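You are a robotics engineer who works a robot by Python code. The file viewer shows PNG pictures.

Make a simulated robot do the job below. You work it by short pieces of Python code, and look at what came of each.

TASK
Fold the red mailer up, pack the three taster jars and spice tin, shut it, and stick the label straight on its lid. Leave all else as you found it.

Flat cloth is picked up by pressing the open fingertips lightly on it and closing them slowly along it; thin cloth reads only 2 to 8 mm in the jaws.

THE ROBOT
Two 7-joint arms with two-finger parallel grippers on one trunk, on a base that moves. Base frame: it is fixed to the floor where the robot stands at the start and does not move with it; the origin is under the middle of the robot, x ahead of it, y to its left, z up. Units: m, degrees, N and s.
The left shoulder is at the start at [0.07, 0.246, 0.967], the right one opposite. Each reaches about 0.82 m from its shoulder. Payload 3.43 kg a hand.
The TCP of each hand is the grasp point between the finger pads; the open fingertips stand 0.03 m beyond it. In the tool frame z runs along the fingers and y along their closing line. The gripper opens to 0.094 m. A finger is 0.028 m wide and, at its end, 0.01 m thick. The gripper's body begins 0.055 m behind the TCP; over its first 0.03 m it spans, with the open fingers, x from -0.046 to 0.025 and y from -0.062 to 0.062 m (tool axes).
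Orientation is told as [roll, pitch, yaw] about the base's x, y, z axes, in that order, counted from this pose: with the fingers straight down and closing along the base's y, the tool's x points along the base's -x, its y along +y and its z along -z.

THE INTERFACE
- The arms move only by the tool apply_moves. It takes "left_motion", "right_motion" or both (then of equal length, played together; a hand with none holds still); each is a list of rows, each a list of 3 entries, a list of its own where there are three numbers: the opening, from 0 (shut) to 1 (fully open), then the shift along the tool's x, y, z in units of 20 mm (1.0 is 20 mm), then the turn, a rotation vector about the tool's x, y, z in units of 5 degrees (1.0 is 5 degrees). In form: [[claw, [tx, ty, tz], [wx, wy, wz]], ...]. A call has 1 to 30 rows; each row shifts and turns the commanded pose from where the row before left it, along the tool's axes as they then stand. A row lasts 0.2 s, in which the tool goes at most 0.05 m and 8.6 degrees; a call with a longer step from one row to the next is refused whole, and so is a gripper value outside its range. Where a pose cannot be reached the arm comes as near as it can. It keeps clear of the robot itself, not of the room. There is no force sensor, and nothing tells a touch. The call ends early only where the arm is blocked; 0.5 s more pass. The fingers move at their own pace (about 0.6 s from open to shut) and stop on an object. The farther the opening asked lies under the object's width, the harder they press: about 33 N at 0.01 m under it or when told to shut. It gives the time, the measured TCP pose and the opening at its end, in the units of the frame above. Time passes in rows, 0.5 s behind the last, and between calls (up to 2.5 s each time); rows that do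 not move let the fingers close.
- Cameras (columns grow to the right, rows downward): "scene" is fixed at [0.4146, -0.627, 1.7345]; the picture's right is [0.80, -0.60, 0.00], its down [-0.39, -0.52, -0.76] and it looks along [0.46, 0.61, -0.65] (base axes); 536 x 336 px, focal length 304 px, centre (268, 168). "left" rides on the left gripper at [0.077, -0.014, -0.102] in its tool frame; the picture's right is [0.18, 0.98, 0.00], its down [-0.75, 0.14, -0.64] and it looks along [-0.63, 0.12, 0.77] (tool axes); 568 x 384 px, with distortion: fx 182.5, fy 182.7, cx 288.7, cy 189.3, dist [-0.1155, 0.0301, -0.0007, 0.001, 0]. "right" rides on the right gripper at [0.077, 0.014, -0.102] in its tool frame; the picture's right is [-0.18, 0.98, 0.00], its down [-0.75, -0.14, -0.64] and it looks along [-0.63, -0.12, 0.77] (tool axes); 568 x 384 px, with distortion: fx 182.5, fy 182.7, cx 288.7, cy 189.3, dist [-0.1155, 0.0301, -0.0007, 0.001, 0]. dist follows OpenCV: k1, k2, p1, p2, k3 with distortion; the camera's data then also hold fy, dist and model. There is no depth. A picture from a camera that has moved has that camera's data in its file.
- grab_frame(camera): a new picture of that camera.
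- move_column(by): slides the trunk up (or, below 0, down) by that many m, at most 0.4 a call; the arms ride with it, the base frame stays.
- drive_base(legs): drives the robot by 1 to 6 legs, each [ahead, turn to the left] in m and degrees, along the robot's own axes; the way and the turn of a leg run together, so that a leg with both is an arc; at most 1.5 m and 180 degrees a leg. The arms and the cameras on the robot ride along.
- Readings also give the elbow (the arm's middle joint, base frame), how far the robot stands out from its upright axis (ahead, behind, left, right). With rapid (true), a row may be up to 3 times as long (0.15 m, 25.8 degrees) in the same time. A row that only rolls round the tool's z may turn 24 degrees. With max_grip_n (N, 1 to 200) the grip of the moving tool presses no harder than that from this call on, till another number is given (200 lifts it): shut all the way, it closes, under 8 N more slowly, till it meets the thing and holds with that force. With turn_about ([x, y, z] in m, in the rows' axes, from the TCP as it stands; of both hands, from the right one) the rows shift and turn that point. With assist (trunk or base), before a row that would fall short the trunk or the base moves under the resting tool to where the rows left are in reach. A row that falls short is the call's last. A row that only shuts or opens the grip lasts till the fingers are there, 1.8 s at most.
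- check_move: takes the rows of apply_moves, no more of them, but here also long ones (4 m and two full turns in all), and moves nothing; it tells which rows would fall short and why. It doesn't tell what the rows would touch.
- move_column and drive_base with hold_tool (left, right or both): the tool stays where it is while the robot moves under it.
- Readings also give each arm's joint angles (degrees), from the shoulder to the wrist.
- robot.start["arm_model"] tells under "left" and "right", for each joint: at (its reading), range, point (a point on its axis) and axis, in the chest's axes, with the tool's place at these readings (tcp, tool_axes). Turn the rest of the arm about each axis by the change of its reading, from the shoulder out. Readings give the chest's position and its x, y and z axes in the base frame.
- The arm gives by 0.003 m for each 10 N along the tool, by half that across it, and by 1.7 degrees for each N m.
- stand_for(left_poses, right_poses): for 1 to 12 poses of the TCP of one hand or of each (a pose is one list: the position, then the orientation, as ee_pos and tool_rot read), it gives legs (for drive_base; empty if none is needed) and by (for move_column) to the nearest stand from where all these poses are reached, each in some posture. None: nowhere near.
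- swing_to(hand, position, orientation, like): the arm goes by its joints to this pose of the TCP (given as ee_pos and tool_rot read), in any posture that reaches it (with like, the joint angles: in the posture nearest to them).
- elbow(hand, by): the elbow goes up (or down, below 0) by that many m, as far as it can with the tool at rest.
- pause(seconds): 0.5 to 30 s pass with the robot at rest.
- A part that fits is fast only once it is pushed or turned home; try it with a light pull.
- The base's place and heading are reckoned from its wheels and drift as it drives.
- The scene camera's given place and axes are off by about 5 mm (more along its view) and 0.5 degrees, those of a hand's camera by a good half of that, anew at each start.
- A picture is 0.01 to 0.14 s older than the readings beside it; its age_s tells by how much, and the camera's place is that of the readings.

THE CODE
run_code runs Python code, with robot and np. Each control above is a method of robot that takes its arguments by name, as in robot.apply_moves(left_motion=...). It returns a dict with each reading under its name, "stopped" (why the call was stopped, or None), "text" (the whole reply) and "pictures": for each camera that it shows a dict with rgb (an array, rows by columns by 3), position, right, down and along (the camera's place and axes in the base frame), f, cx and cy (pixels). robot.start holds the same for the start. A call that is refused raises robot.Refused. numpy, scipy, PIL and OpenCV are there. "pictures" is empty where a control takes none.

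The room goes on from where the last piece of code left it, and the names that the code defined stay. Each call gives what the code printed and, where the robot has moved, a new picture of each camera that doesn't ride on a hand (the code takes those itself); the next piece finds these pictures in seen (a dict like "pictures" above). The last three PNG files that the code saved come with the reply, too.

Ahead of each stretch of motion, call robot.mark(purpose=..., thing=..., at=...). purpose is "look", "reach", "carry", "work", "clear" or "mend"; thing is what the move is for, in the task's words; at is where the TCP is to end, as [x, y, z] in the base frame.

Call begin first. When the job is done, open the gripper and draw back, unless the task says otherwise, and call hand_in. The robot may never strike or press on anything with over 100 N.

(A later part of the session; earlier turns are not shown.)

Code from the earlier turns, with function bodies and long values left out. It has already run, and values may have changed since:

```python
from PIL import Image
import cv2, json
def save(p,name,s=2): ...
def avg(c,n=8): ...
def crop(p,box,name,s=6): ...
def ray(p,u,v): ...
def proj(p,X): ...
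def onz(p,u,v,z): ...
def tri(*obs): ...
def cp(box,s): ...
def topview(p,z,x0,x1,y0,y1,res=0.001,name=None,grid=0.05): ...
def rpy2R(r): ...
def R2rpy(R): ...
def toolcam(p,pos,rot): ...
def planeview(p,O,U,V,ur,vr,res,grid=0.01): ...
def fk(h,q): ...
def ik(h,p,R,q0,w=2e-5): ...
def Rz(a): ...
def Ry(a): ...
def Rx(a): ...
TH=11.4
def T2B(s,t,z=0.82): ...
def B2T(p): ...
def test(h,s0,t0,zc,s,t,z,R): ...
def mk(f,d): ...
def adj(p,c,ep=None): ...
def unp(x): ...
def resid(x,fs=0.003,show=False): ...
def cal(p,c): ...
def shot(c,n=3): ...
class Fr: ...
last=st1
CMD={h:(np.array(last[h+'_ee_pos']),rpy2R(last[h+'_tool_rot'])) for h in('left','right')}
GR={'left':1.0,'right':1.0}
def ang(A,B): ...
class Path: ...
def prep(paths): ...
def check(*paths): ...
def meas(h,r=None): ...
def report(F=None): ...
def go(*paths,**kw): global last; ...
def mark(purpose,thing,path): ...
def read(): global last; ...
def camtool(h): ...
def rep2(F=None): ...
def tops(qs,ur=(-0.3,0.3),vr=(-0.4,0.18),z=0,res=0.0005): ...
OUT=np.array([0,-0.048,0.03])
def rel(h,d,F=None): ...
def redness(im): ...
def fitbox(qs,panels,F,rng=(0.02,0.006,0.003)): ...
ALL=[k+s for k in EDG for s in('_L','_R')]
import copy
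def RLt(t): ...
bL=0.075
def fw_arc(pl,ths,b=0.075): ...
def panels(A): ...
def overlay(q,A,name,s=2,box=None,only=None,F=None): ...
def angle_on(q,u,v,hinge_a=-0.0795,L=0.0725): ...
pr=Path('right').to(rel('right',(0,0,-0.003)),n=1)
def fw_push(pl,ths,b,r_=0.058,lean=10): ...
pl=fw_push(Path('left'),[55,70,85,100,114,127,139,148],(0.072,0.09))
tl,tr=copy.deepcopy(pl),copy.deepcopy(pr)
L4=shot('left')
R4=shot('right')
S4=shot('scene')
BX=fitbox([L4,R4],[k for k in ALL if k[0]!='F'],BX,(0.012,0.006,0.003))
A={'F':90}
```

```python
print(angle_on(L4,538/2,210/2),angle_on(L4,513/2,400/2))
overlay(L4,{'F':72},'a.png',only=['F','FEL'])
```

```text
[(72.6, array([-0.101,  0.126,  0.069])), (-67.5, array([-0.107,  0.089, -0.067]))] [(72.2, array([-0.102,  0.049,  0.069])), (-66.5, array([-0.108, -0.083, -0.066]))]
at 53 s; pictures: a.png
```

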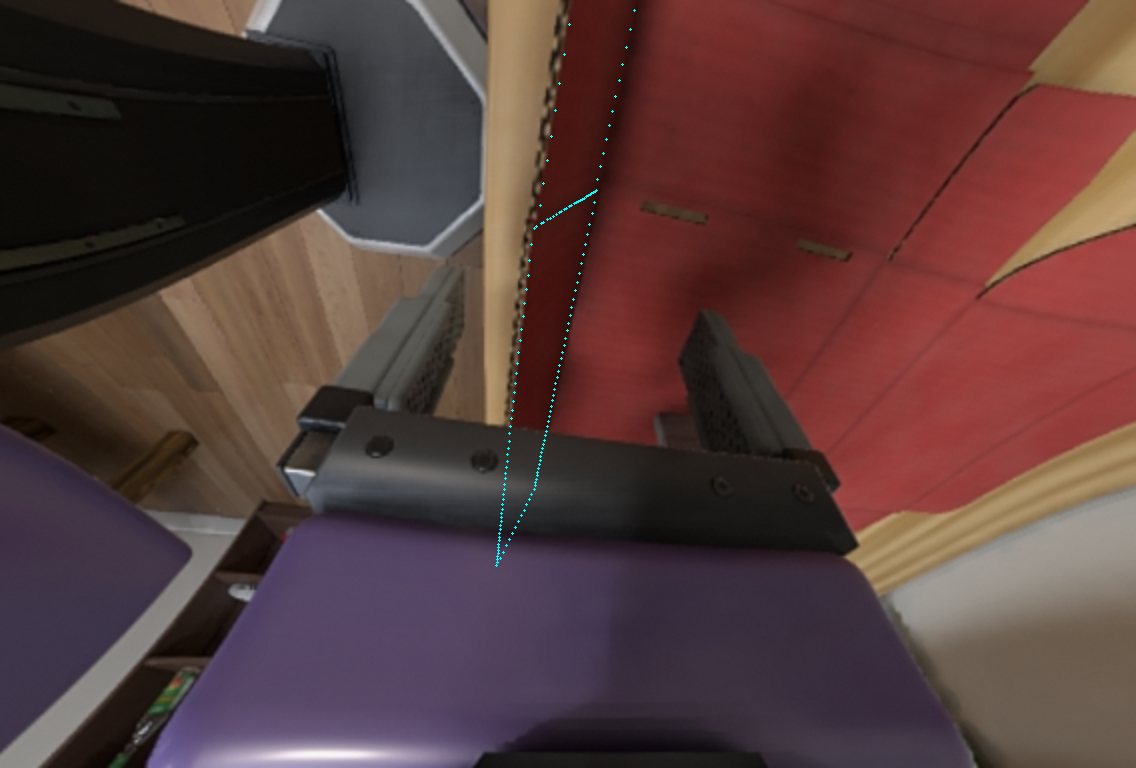

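```python
GM=0.094
def ear_sweep(p,sg,R,z=0.033):
    for a,b,g in [(-0.112,0.175,0),(-0.098,0.171,0.006),(-0.087,0.163,0.035),(-0.082,0.148,0.068),(-0.085,0.132,0.078),(-0.087,0.118,0.074),(-0.088,0.103,0.064),(-0.086,0.089,0.045),(-0.082,0.082,0.025),(-0.080,0.080,0.010)]:
        p.add(BX.pose((a,sg*b,z),R),g/GM)
    return p
pl=Path('left').to(BX.pose((-0.10,0.125,0.088),RLt(0)),via=[BX.P(-0.0795,0.085,0.09)],n=3,ease=False)
pl.to(BX.pose((-0.128,0.176,0.08),RLt(0)),g=0,gf=(0,.01),n=3,ease=False).wait(1).to(BX.pose((-0.128,0.176,0.033),RLt(0)),n=2)
tl=copy.deepcopy(pl); ear_sweep(tl,1,RLt(0)); check(tl)
```

```text
check 19 rows: every row is in reach
at 53 s; pictures: scene
```

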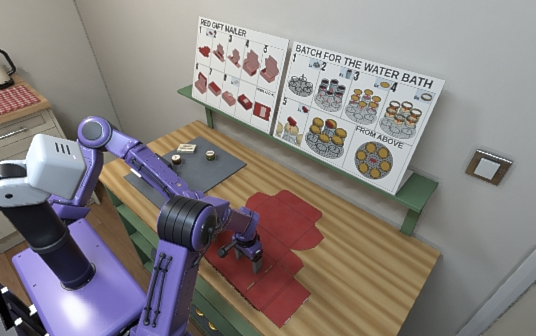

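```python
def lagg(p,i0=1,k=1):
    g=[x[2] for x in p.pts]; p.wait(k)
    for i in range(i0,len(p.pts)): p.pts[i]=(p.pts[i][0],p.pts[i][1],g[max(i0-1,i-k)])
    return p
def ear_sweep(p,sg,R,z=0.033):
    i0=len(p.pts)
    for a,b,g in [(-0.112,0.175,0),(-0.099,0.172,0.0),(-0.092,0.168,0.018),(-0.087,0.163,0.036),(-0.084,0.156,0.054),(-0.083,0.148,0.068),(-0.085,0.132,0.076),(-0.087,0.118,0.076),(-0.088,0.105,0.066),(-0.087,0.096,0.055),(-0.086,0.089,0.045),(-0.083,0.084,0.034),(-0.081,0.081,0.025)]:
        p.add(BX.pose((a,sg*b,z),R),g/GM)
    return lagg(p,i0)
pl=Path('left').to(BX.pose((-0.10,0.125,0.088),RLt(0)),via=[BX.P(-0.0795,0.085,0.09)],n=3,ease=False)
pl.to(BX.pose((-0.128,0.176,0.082),RLt(0)),g=0,gf=(0.34,.35),n=3,ease=False).wait(1).to(BX.pose((-0.128,0.176,0.033),RLt(0)),n=2)
mark('reach','front left ear of the red mailer',pl); go(pl); report()
pl=ear_sweep(Path('left'),1,RLt(0))
mark('work','front left ear of the red mailer',pl); go(pl); report()
L4=shot('left'); R4=shot('right'); save(L4,'a.png'); save(R4,'b.png')
```

```text
left tip [-0.1269  0.1764  0.0351] err mm [1.1 0.4 2.1] rot err [-0.2  0.1 -0.1] gap 0.0 q [142.  43.  45. 140. -49. -71.   5.]
right tip [ 0.0107 -0.0556  0.0003] err mm [1.2 1.4 8.8] rot err [ 0.  -0.4 -0.2] gap 0.0699 q [148. -12.  18. 109.  11. -43.  32.]
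STOPPED time: 56.7
left_ee_pos: [0.5725, 0.0896, 0.8902]
left_tool_rot: [0.5, 0.3, -80.2]
left_finger_gap: 0.0605
left_joint angles: [136.5, 36.0, 48.0, 130.2, -46.8, -71.6, 3.0]
left_elbow: [0.4122, 0.3411, 1.2321]
right_ee_pos: [0.6985, -0.1047, 0.853]
right_tool_rot: [0.0, -0.4, 11.5]
right_finger_gap: 0.0704
right_joint angles: [148.4, -12.1, 18.3, 109.3, 11.4, -42.8, 32.0]
right_elbow: [0.5084, -0.2255, 1.2901]
left joints allow a turn about the tool's z of: [230.0, -240.0]
trunk travel left (down, up): [-0.648, 0.192]
robot x, y, heading: [0.2368, -0.0978, 11.3]
stands out: [0.508, 0.272, 0.475, 0.311]
chest position: [0.2378, -0.0971, 1.0672]
chest axes: [[0.9819, 0.1894, 0.0003], [-0.1894, 0.9819, -0.0003], [-0.0003, 0.0002, 1.0]]
stopped in row 7 (left hand): the arm was blocked; the commanded pose is now the measured one
left tip [-0.0823  0.1552  0.0372] err mm [-1.3 74.2  4.2] rot err [ 0.3 -0.5  0.5] gap 0.0605 q [136.  36.  48. 130. -47. -72.   3.]
right tip [ 0.0104 -0.0571  0.    ] err mm [ 1.  -0.   8.5] rot err [ 0.  -0.4 -0.5] gap 0.0704 q [148. -12.  18. 109.  11. -43.  32.]
at 57 s; pictures: scene, a.png, b.png
```

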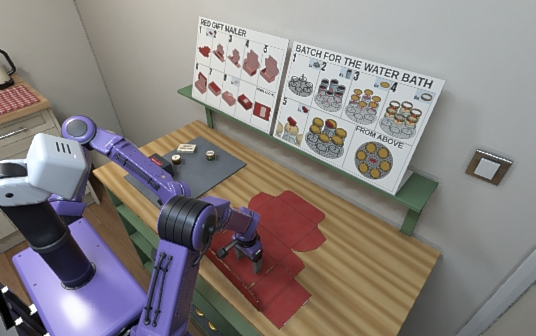

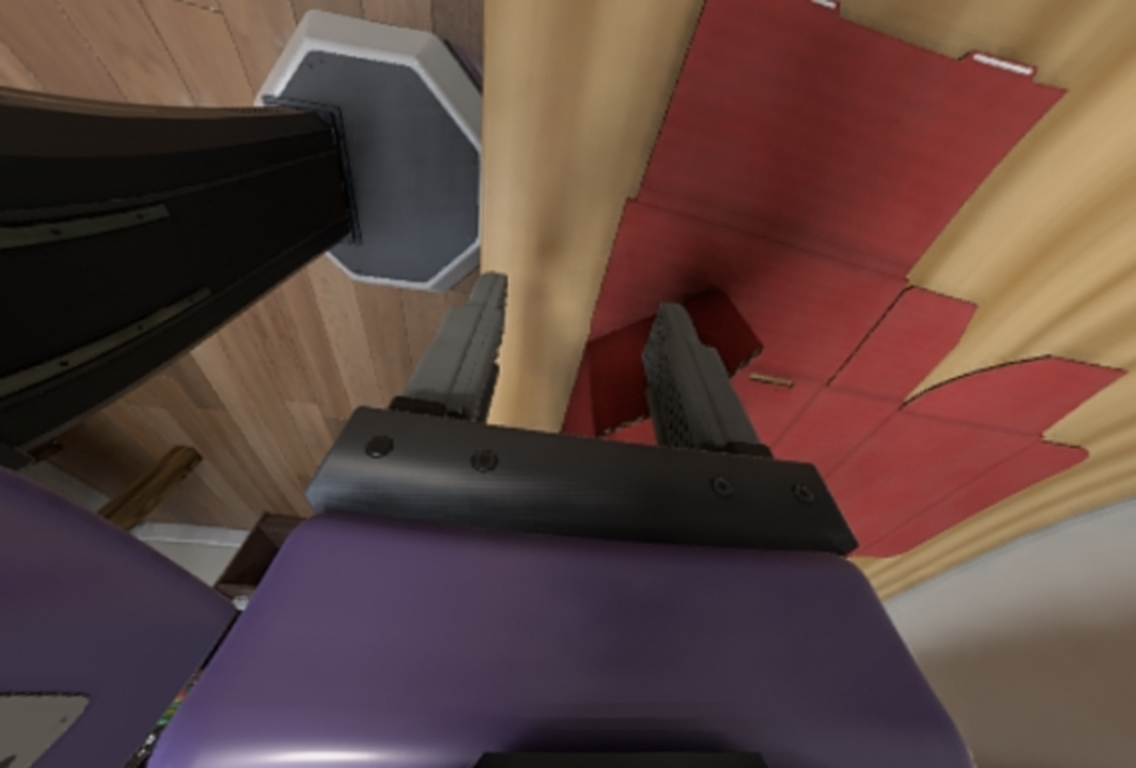

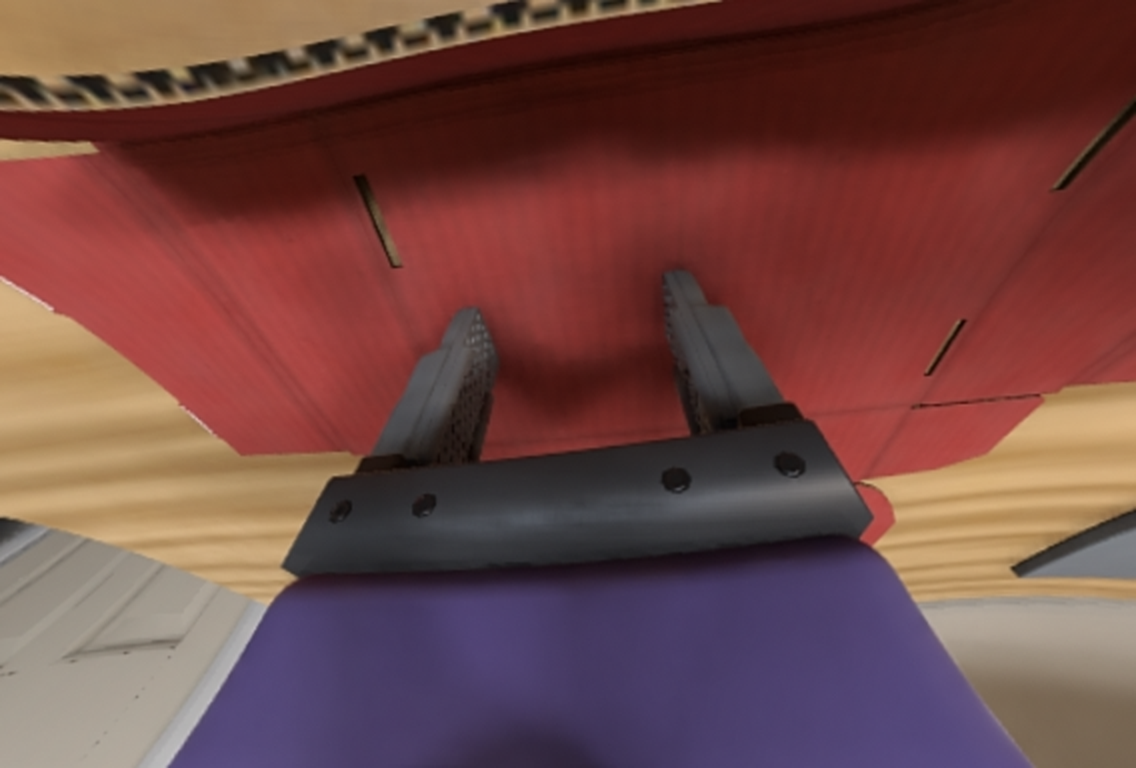

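```python
def rebase(h):
    p,R=meas(h); p2,R2_=camtool(h); CMD[h]=((p+p2)/2,R)
rebase('left'); GR['left']=0.068/GM
S4=shot('scene')
BX=fitbox([L4,R4],[k for k in ALL if k[0]!='F'],BX,(0.02,0.006,0.003)); report()
A={'F':90,'FEL':65}; overlay(L4,A,'a.png',5,(230,100,430,260),only=['F','FEL','OL','base']); overlay(R4,A,'b.png',only=['F','FER','base']); overlay(S4,A,'c.png',6,(160,180,340,336))
```

```text
fit n 95 rms mm 1.11 rel [ 5.5 -1.3  0. ] -1.69 T [ 0.1338 -0.1702  0.823 ] -3.8
left tip [-0.0924  0.1538  0.0372] err mm [ 0.5 -0.6 -0.4] rot err [0. 0. 0.] gap 0.0605 q [136.  36.  48. 130. -47. -72.   3.]
right tip [ 0.0066 -0.0556  0.    ] err mm [ 1.  -0.   8.5] rot err [ 0.  -0.4 -0.5] gap 0.0704 q [148. -12.  18. 109.  11. -43.  32.]
at 57 s; pictures: a.png, b.png, c.png
```

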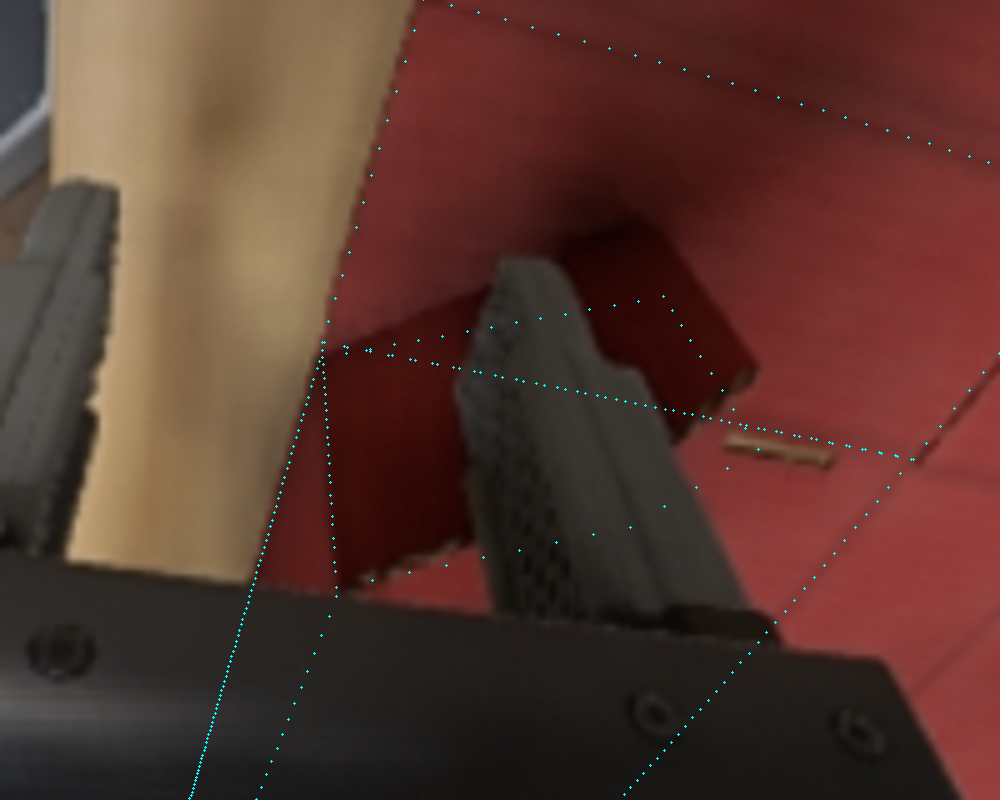

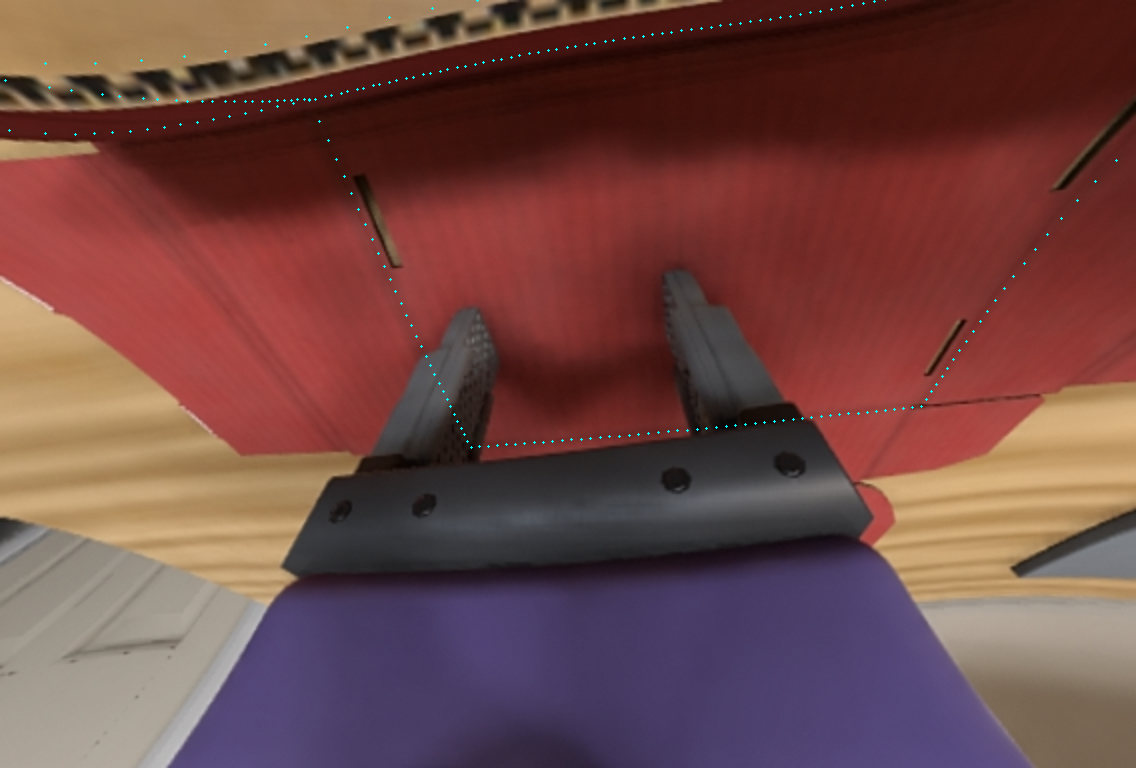

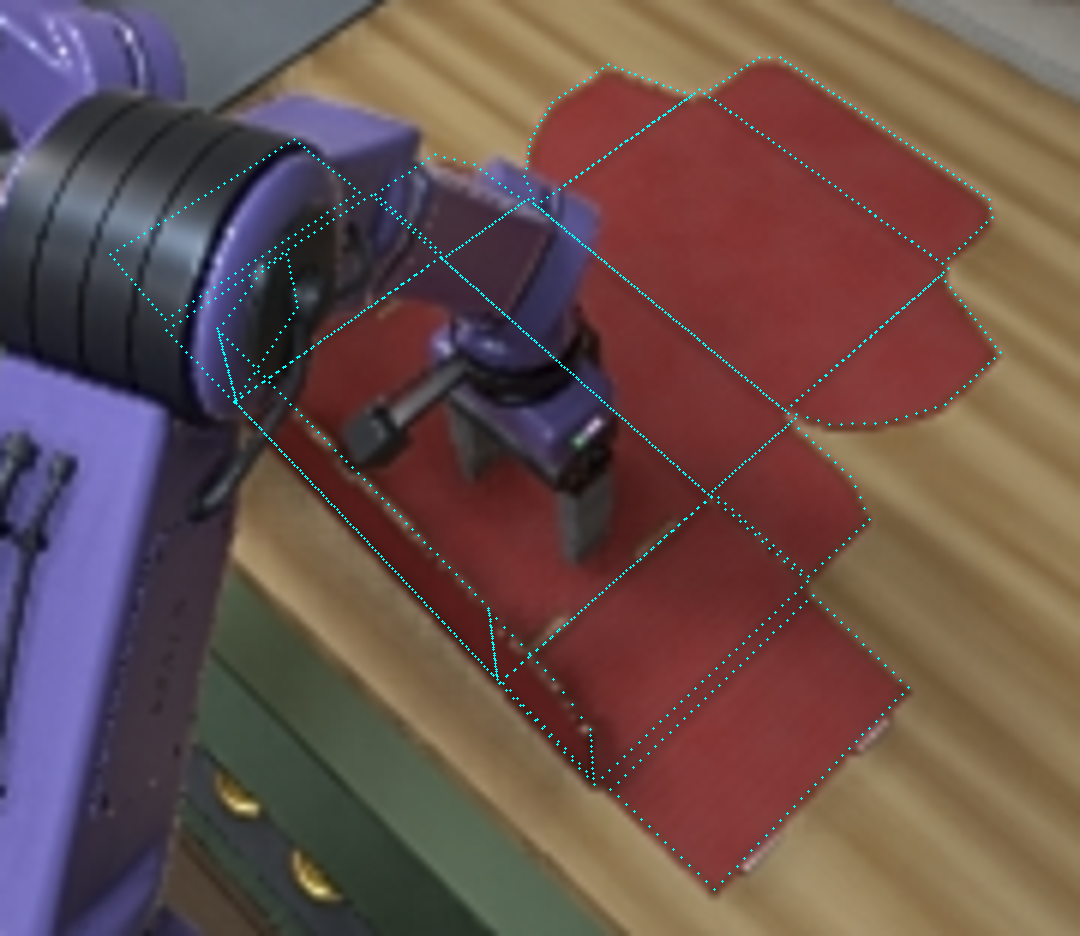

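```python
def go(*paths,**kw):
    global last
    n=prep(paths); i=0
    while i<n:
        j=min(n,i+30)
        last=robot.apply_moves(**{p.h+'_motion':p.rows()[i:j] for p in paths},**kw)
        for p in paths: CMD[p.h]=(p.pts[j][0].copy(),p.pts[j][1].copy()); GR[p.h]=p.pts[j][2]
        if last['stopped']:
            print('STOPPED',last['stopped'],'|',last['text'].splitlines()[-1])
            if 'measured' in last['text']:
                for p in paths: rebase(p.h); GR[p.h]=min(1,last[p.h+'_finger_gap']/GM)
            return False
        i=j
    return True
def chest(): print('chest z',last['chest position'][2],np.array(last['chest axes'])[:2,2])
EARP=[(55,-0.042,0.080),(65,-0.037,0.080),(76,-0.033,0.080),(88,-0.029,0.080),(100,-0.026,0.080),(112,-0.027,0.074),(124,-0.031,0.064),(136,-0.039,0.051),(148,-0.049,0.037),(159,-0.059,0.025)]
def ear_pose(sg,R,ph,ain,g,z=0.025,r_=0.058):
    bc=0.121+r_*np.cos(np.radians(ph))+0.002
    Rr=Rx(-12*sg)@R
    return BX.pose((ain-g/2,sg*(bc+0.0137),z+0.003),Rr)
pl=Path('left').to(ear_pose(1,RLt(0),48,-0.046,0.08),g=0.08/GM,gf=(0.34,.35),n=3)
for ph,ain,g in EARP[:5]: pl.add(ear_pose(1,RLt(0),ph,ain,g),g/GM)
mark('mend','front left ear of the red mailer',pl); go(pl); report(); chest()
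L4=shot('left'); R4=shot('right')
BX=fitbox([L4,R4],[k for k in ALL if k[0]!='F'],BX,(0.012,0.006,0.003))
A={'F':78,'FEL':100}; overlay(L4,A,'a.png',5,(230,60,430,260),only=['F','FEL','OL','base']); overlay(R4,A,'b.png',only=['F','FEL','base'])
```

```text
left tip [-0.0665  0.1254  0.0271] err mm [-0.5 -1.2 -0.9] rot err [ 0.1  0.3 -0.2] gap 0.0805 q [128.  40.  51. 125. -49. -63.  -8.]
right tip [ 0.0069 -0.0559 -0.0001] err mm [ 1.3 -0.2  8.4] rot err [ 0.  -0.4 -0.4] gap 0.0704 q [148. -12.  18. 109.  11. -42.  32.]
chest z 1.0682 [ 0.0002 -0.0001]
fit n 82 rms mm 1.28 rel [ 3.6 -1.5  0. ] -1.64 T [ 0.1373 -0.1719  0.823 ] -5.4
at 59 s; pictures: scene, a.png, b.png
```

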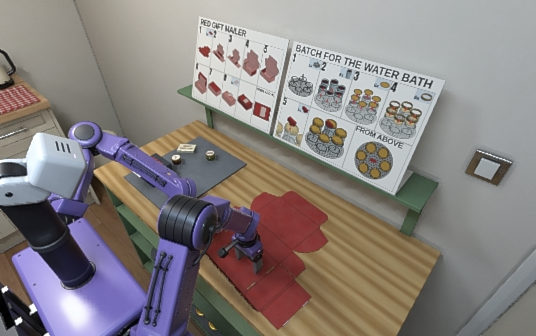

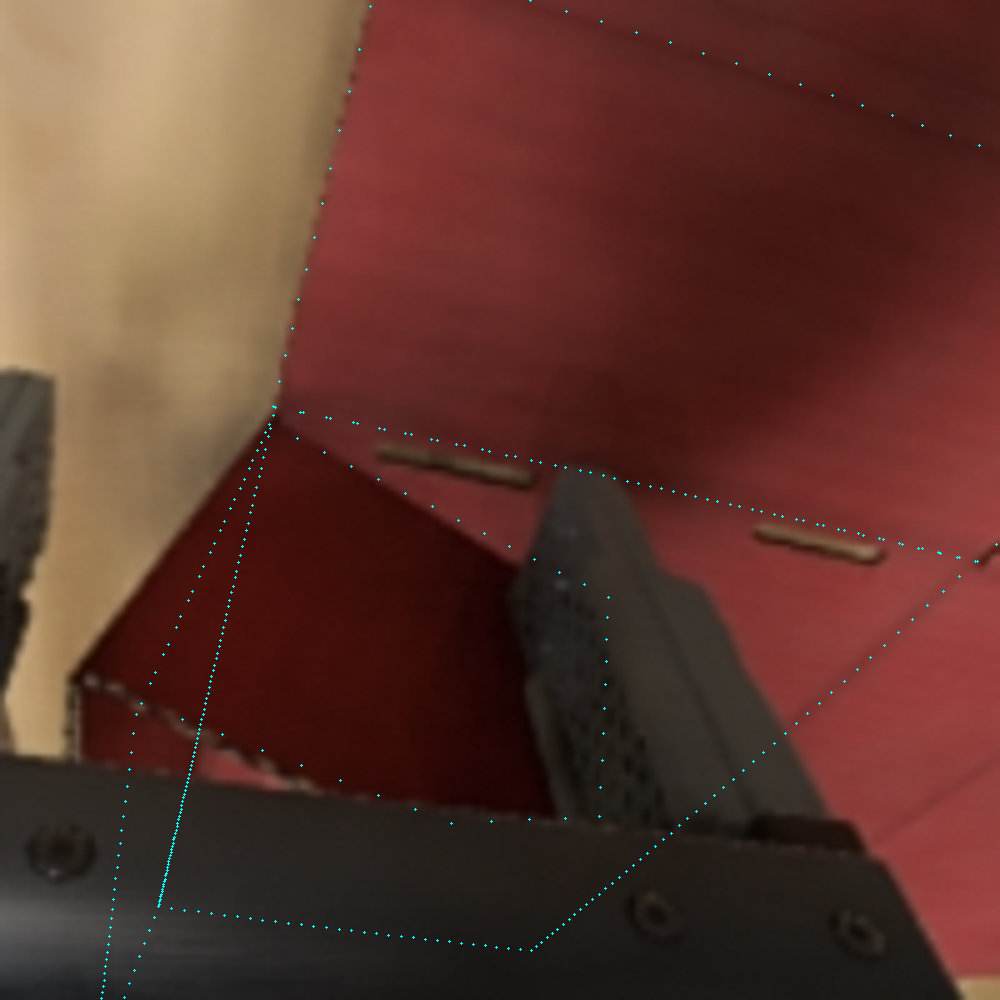

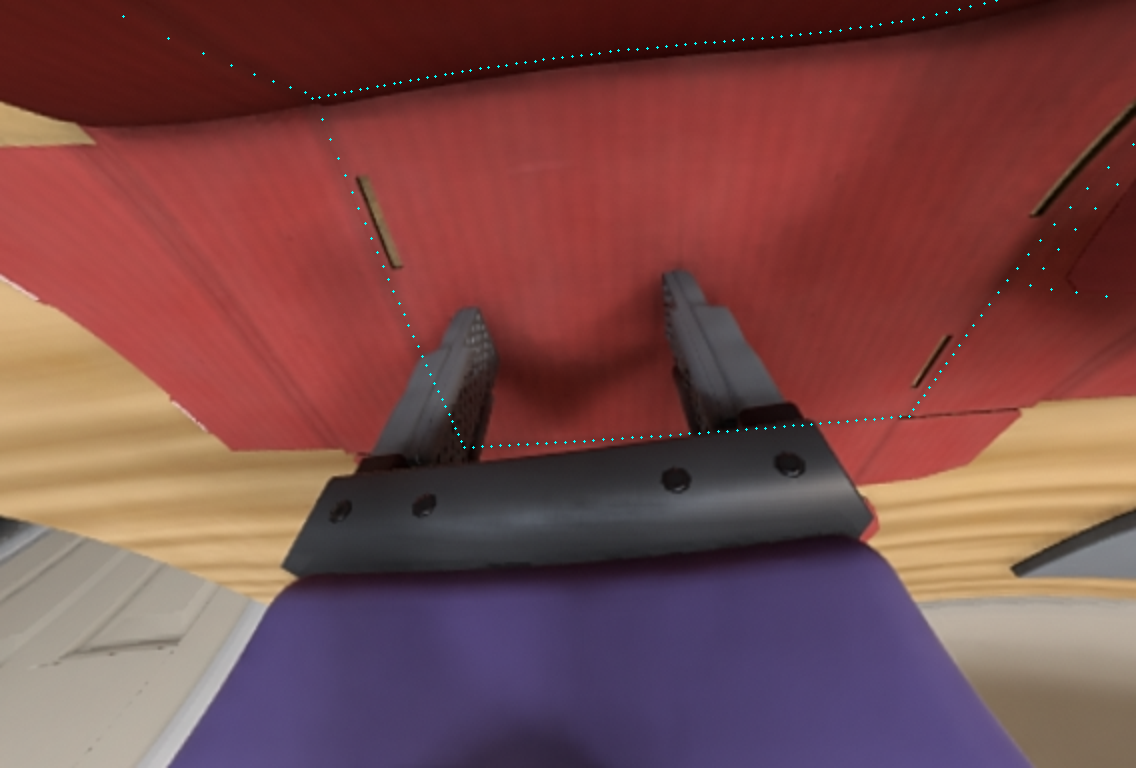

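```python
pl=Path('left')
for ph,ain,g in [(102,-0.031,0.093),(110,-0.030,0.093),(119,-0.032,0.088),(129,-0.036,0.072),(139,-0.042,0.056),(149,-0.050,0.040),(159,-0.059,0.025),(165,-0.0675,0.025)]: pl.add(ear_pose(1,RLt(0),ph,ain,g),g/GM)
lagg(pl)
mark('work','front left ear of the red mailer',pl)
if go(pl):
    report()
    pl=Path('left').wait(1,0.007/GM); go(pl,max_grip_n=15)
report(); chest()
L4=shot('left'); R4=shot('right'); S4=shot('scene')
BX=fitbox([L4,R4],[k for k in ALL if k[0]!='F'],BX,(0.012,0.006,0.003))
A={'F':90,'FEL':175}; overlay(L4,A,'a.png',5,(200,60,400,260),only=['F','FEL','OL','base']); overlay(R4,A,'b.png',only=['F','FEL','base'])
```

```text
left tip [-0.0798  0.0806  0.0259] err mm [ 0.2 -0.1 -2.1] rot err [0.1 0.3 0.2] gap 0.0249 q [127.  32.  54. 124. -48. -60.  -5.]
right tip [ 0.0049 -0.0543 -0.0001] err mm [ 1.4 -0.2  8.4] rot err [ 0.  -0.4 -0.4] gap 0.0705 q [148. -12.  18. 109.  11. -42.  32.]
left tip [-0.0794  0.0784  0.0276] err mm [ 0.6 -2.2 -0.4] rot err [ 0.  -0.2  0.1] gap 0.0129 q [127.  32.  54. 124. -49. -60.  -4.]
right tip [ 0.0046 -0.0543 -0.0001] err mm [ 1.1 -0.2  8.4] rot err [ 0.  -0.2 -0.3] gap 0.0704 q [148. -12.  18. 109.  11. -43.  32.]
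chest z 1.0683 [ 0.     -0.0003]
fit n 75 rms mm 1.22 rel [-1.6 -1.9  0. ] 0.41 T [ 0.1355 -0.1737  0.823 ] -5.0
at 62 s; pictures: scene, a.png, b.png
```

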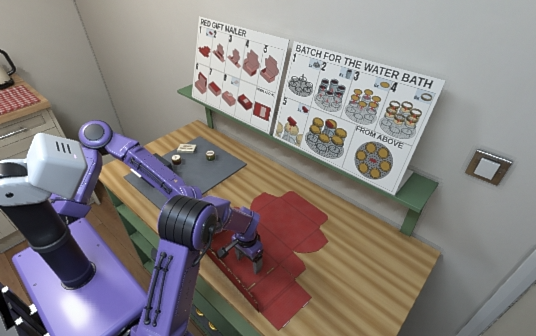

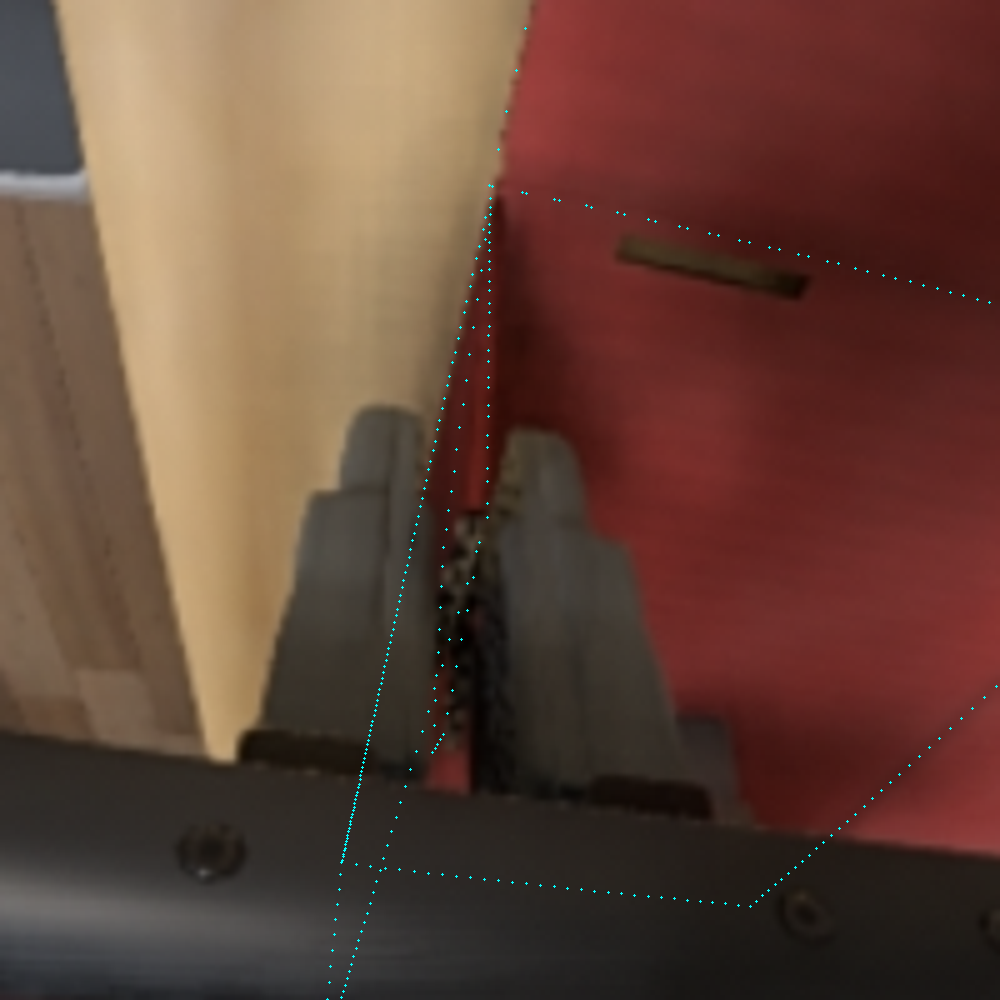

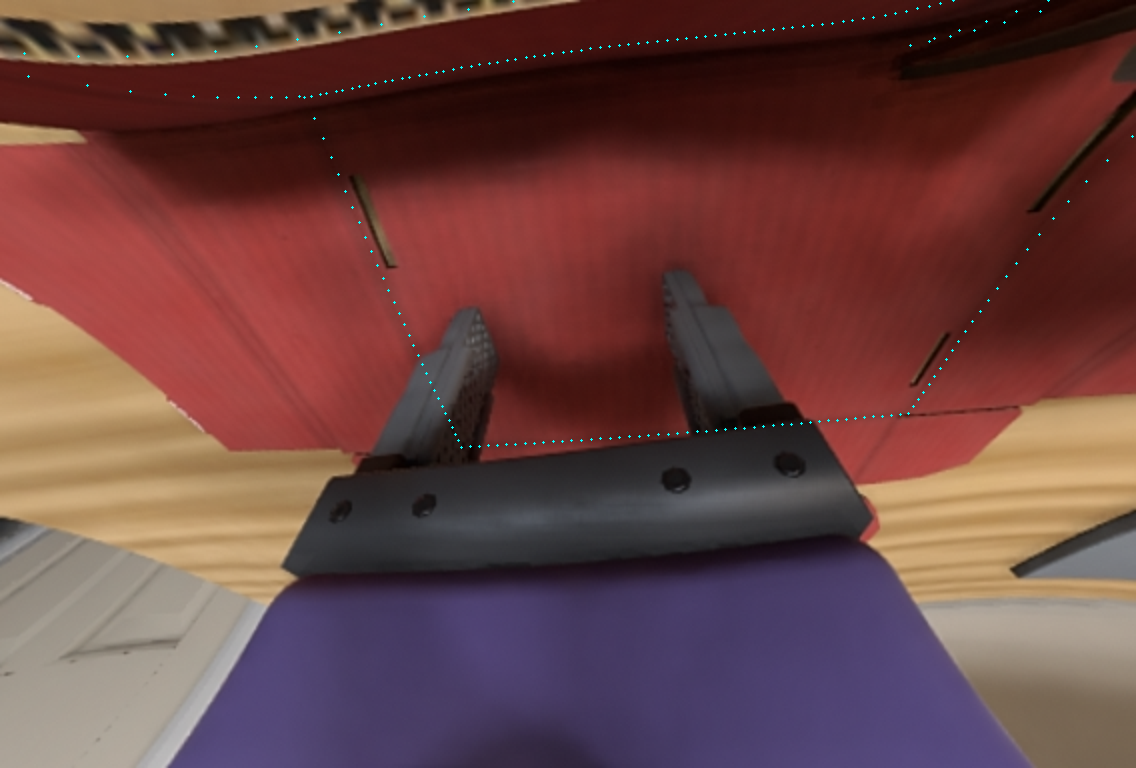

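```python
RLh=Ry(-3)@Rx(-12)@Rz(-90)
pl=Path('left').wait(1,0.5).to(BX.pose((-0.081,0.045,0.026),RLh),g=0.95,gf=(0,.01),n=4).wait(1)
mark('reach','front wall of the red mailer',pl); go(pl,max_grip_n=200)
L4=shot('left'); overlay(L4,{'F':72,'FEL':83},'a.png',3,(200,0,480,260),only=['F','FEL','OL','base'])
pl=Path('left').wait(1,0); go(pl); report()
L4=shot('left'); R4=shot('right')
BX=fitbox([L4,R4],[k for k in ALL if k[0]!='F'],BX,(0.012,0.006,0.003))
A={'F':87,'FEL':83}; overlay(L4,A,'b.png',3,(200,0,480,260),only=['F','FEL','OL','base']); overlay(R4,A,'c.png',only=['F','FEL','base'])
```

```text
left tip [-0.0809  0.044   0.0253] err mm [ 0.1 -1.  -0.7] rot err [ 0.1 -0.  -0.1] gap 0.0074 q [128.  24.  56. 123. -53. -55.   2.]
right tip [ 0.0056 -0.0526 -0.0001] err mm [ 0.9 -0.4  8.4] rot err [ 0.  -0.2 -0.4] gap 0.0704 q [148. -12.  18. 109.  11. -43.  32.]
fit n 60 rms mm 1.24 rel [-0.4 -0.3  0. ] 0.12 T [ 0.1351 -0.1739  0.823 ] -4.9
at 66 s; pictures: scene, a.png, b.png, c.png
```

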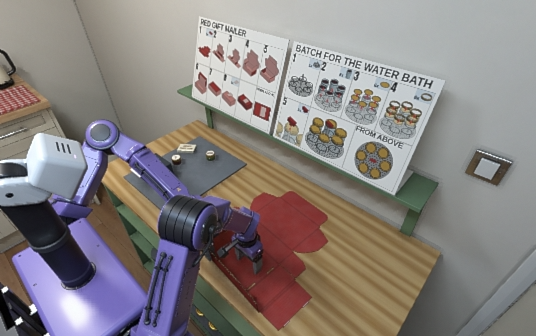

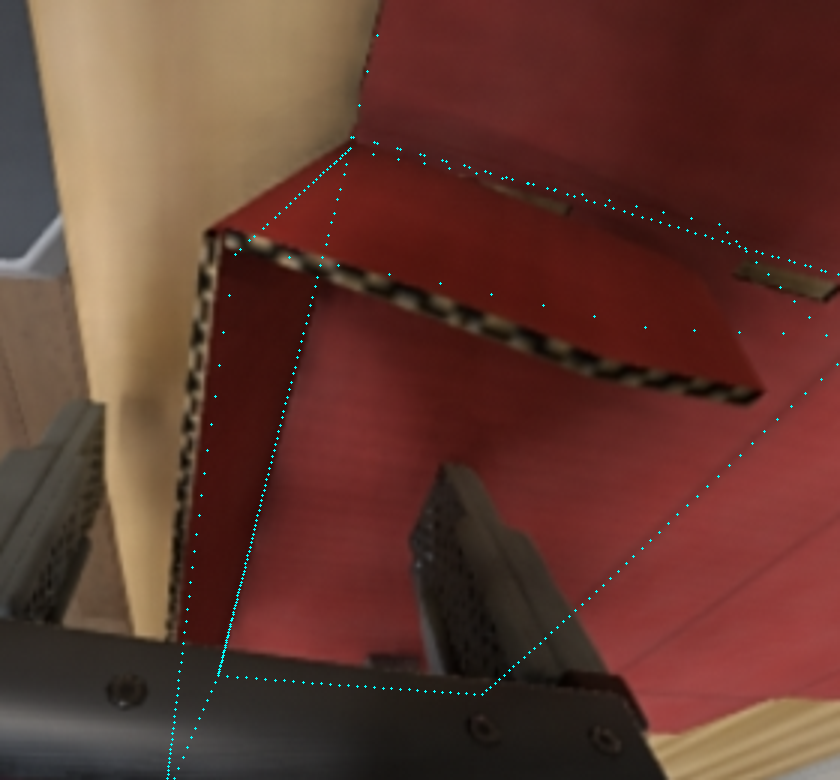

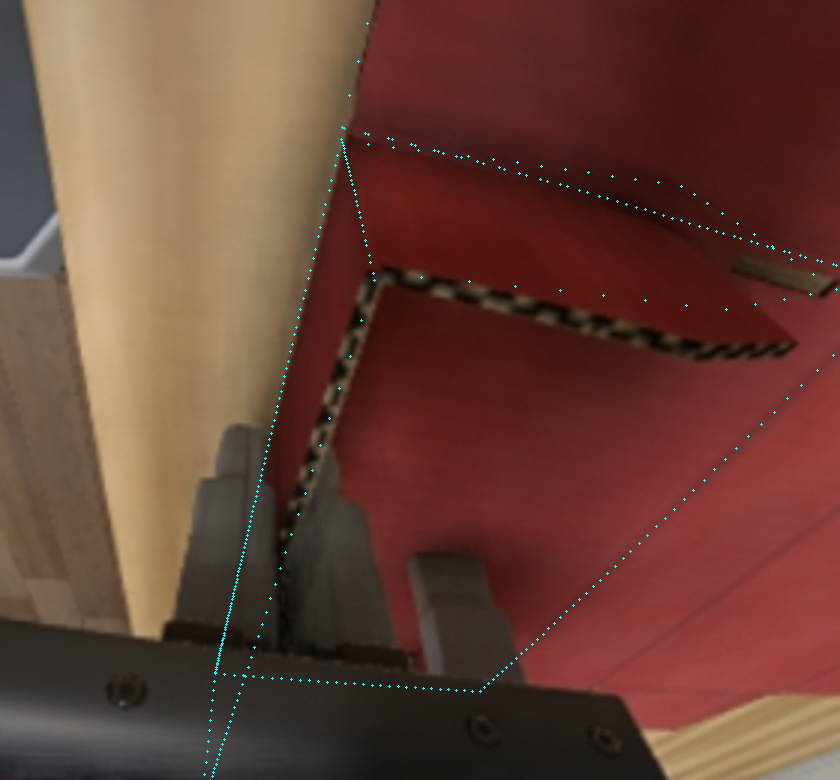

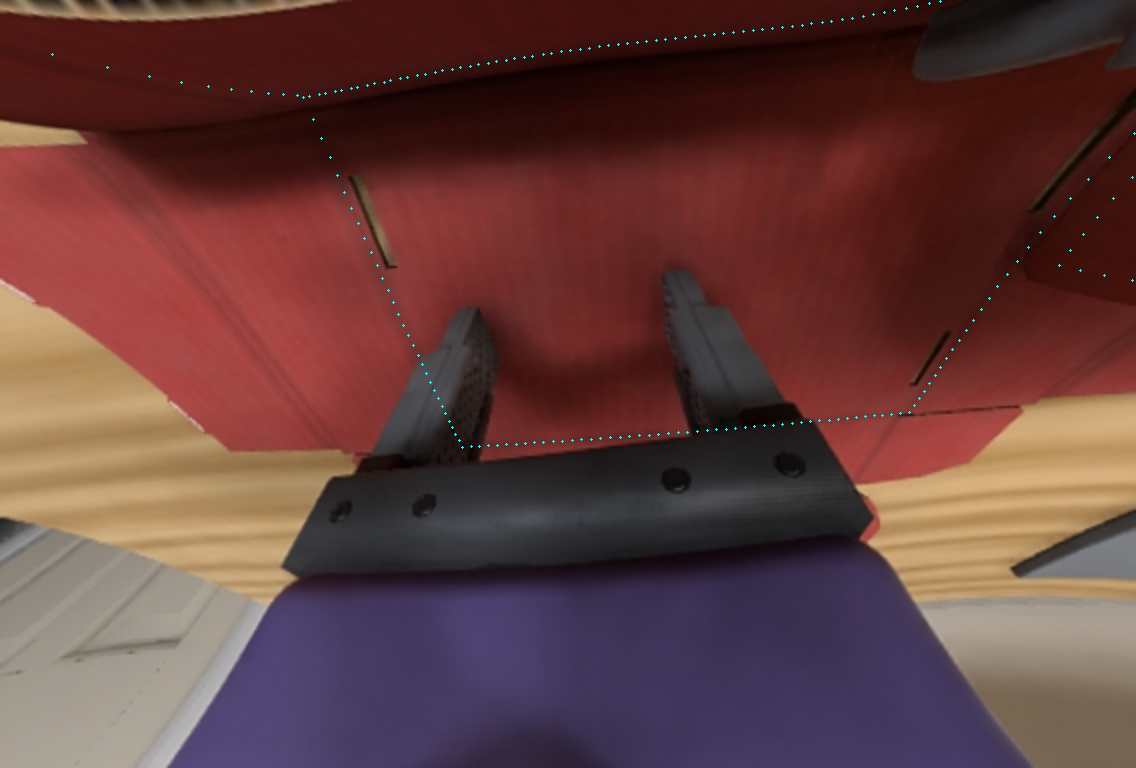

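```python
RRf=Ry(-3)@Rz(90)
EARR=[(0,-0.104,0.0),(14,-0.085,0.012),(28,-0.068,0.028),(42,-0.054,0.041),(55,-0.043,0.053),(67,-0.037,0.060),(79,-0.033,0.066),(91,-0.029,0.066),(103,-0.026,0.066),(115,-0.028,0.066),(127,-0.033,0.058),(139,-0.041,0.047),(150,-0.051,0.035),(159,-0.059,0.025),(165,-0.066,0.017)]
e0=ear_pose(-1,RRf,0,-0.108,0.0,r_=0.056); e0u=(e0[0]+np.array([0,0,0.055]),e0[1])
pr=Path('right').to(e0u,g=0,gf=(.5,.51),via=[BX.P(0.005,-0.055,0.07),BX.P(0.0,-0.15,0.12)],rf=(0.2,1),w=8).to(e0,n=2)
tr=copy.deepcopy(pr)
for ph,ain,g in EARR: tr.add(ear_pose(-1,RRf,ph,ain,g,r_=0.056),g/GM)
check(tr)
```

```text
check 33 rows: right hand would fall short: row 9, 10 (row 9: joint 4 at its end (1 is at the shoulder); short by 0.018 m and 2.0 degrees; another posture of the arm reaches the last pose; with assist the robot looks for a place from which the rows are in reach)
at 66 s; pictures: scene
```

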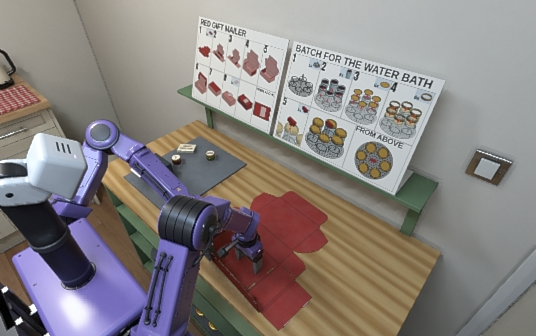

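```python
def moveF(F,piv,dyaw,d=(0,0,0)):
    c=F.P(piv); return Fr(c+Rz(dyaw)@(F.o-c)+F.R@np.array(d,float),F.yaw+dyaw)
def carry(h,F0,F1,pose=None):
    p,R=pose or CMD[h]; return (F1.P(F0.inv(p)),F1.R@F0.R.T@R)
B0=BX; B1=moveF(BX,(-0.08,0.045,0),6,(0.004,-0.004,0)); BX=B1
e0=ear_pose(-1,RRf,0,-0.108,0.0,r_=0.056); e0u=(e0[0]+np.array([0,0,0.055]),e0[1])
pr=Path('right').to(e0u,g=0,gf=(.5,.51),via=[B0.P(0.005,-0.055,0.07),BX.P(0.0,-0.15,0.12)],rf=(0.2,1),w=8).to(e0,n=2)
pl=Path('left').wait(4).to(carry('left',B0,B1),n=5)
tr=copy.deepcopy(pr); tl=copy.deepcopy(pl)
for ph,ain,g in EARR: tr.add(ear_pose(-1,RRf,ph,ain,g,r_=0.056),g/GM)
check(tl,tr); print(B2T(BX.o),BX.yaw-TH)
```

```text
check 35 rows: every row is in reach
[ 0.1437 -0.17    0.823 ] 1.1335846681587594
at 66 s; pictures: scene
```

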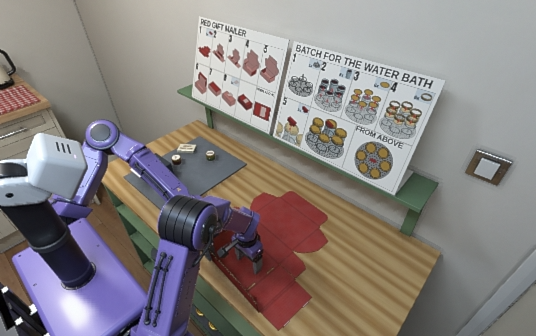

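```python
mark('reach','front right ear of the red mailer',pr); go(pl,pr); report(); chest()
L4=shot('left'); R4=shot('right'); S4=shot('scene')
NF=[k for k in ALL if k[0]!='F']
_=fitbox([L4],NF,BX,(0.012,0.006,0.003)); BX=fitbox([R4],NF,BX,(0.012,0.006,0.003))
A={'F':87,'FEL':92}; overlay(L4,A,'a.png',2,only=['F','FEL','OL','base']); overlay(R4,A,'b.png',only=['F','FER','base','OR','IR'])
```

```text
left tip [-0.0797  0.0446  0.0255] err mm [ 0.8 -0.9 -0.5] rot err [ 0.1  0.2 -0.2] gap 0.0071 q [129.  23.  55. 123. -53. -54.   8.]
right tip [-0.1086 -0.1929  0.0345] err mm [-0.6 -0.2  6.5] rot err [ 0.1 -0.6 -0.4] gap 0.0 q [154.  80.  26. 140. -56. -84. -14.]
chest z 1.0681 [-0.0001  0.0002]
fit n 16 rms mm 0.14 rel [-0.4  1.7  0. ] -0.45 T [ 0.1433 -0.1683  0.823 ] 0.7
fit n 46 rms mm 0.81 rel [-2.4 -1.4  0. ] -0.29 T [ 0.1413 -0.1714  0.823 ] 0.8
at 71 s; pictures: scene, a.png, b.png
```

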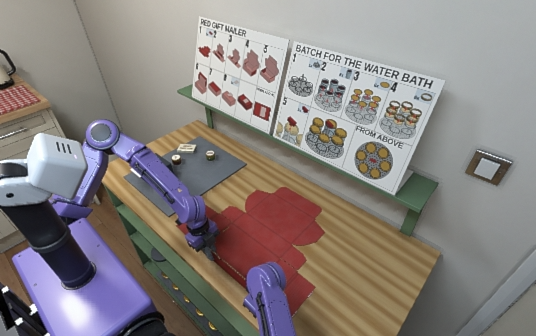

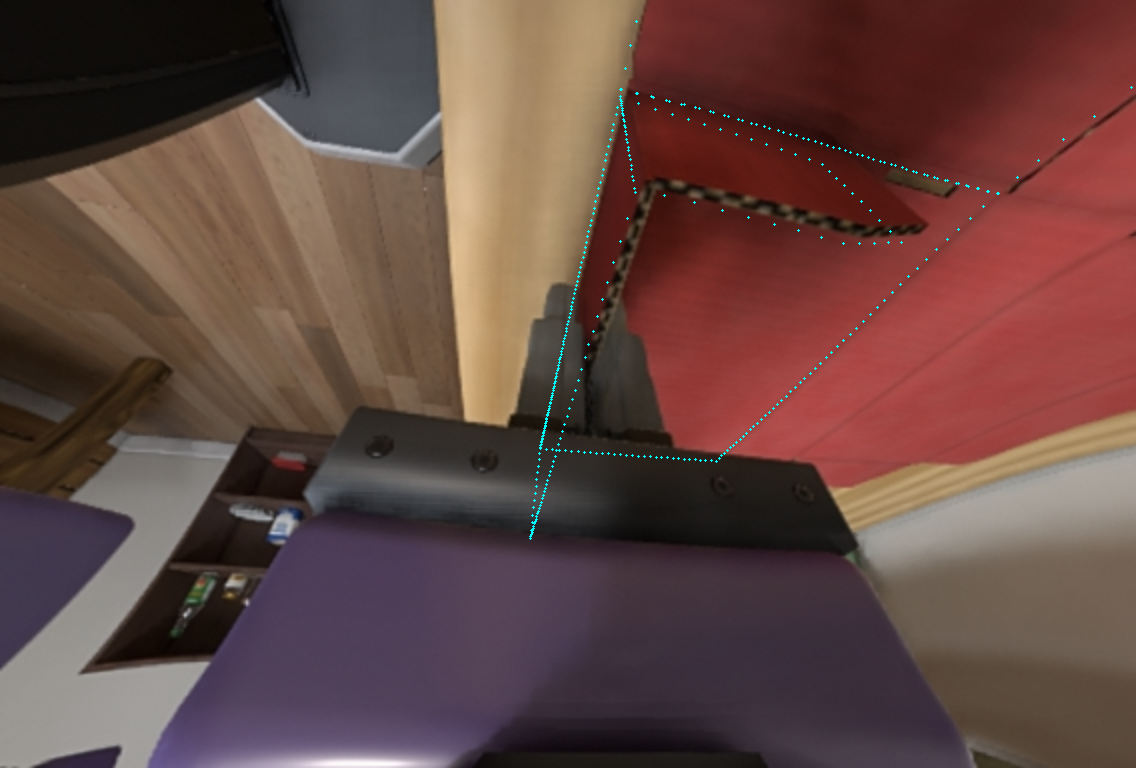

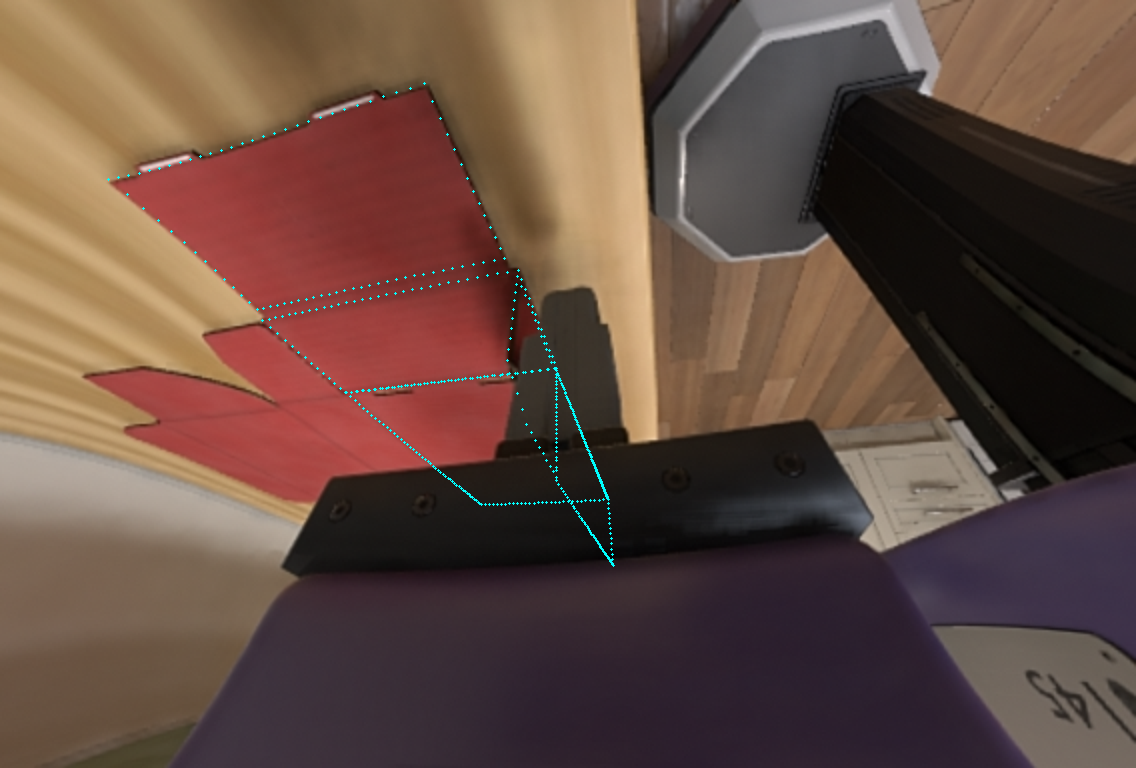

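```python
rep2()
q=dict(L4); q['rgb']=np.clip(L4['rgb']*1.8,0,255).astype(np.uint8); crop(q,(240,120,350,230),'a.png',9)
q=dict(R4); q['rgb']=np.clip(R4['rgb']*1.8,0,255).astype(np.uint8); crop(q,(230,120,340,230),'b.png',9)
```

```text
settled left tip [-0.079   0.0465  0.0253] err mm [-0.6  0.1 -0.7] rot err [ 0.1  0.2 -0.2]
 settled right tip [-0.1062 -0.193   0.0341] err mm [-1.6 -1.1  6.1] rot err [ 0.1 -0.4 -0.3]
at 71 s; pictures: a.png, b.png
```

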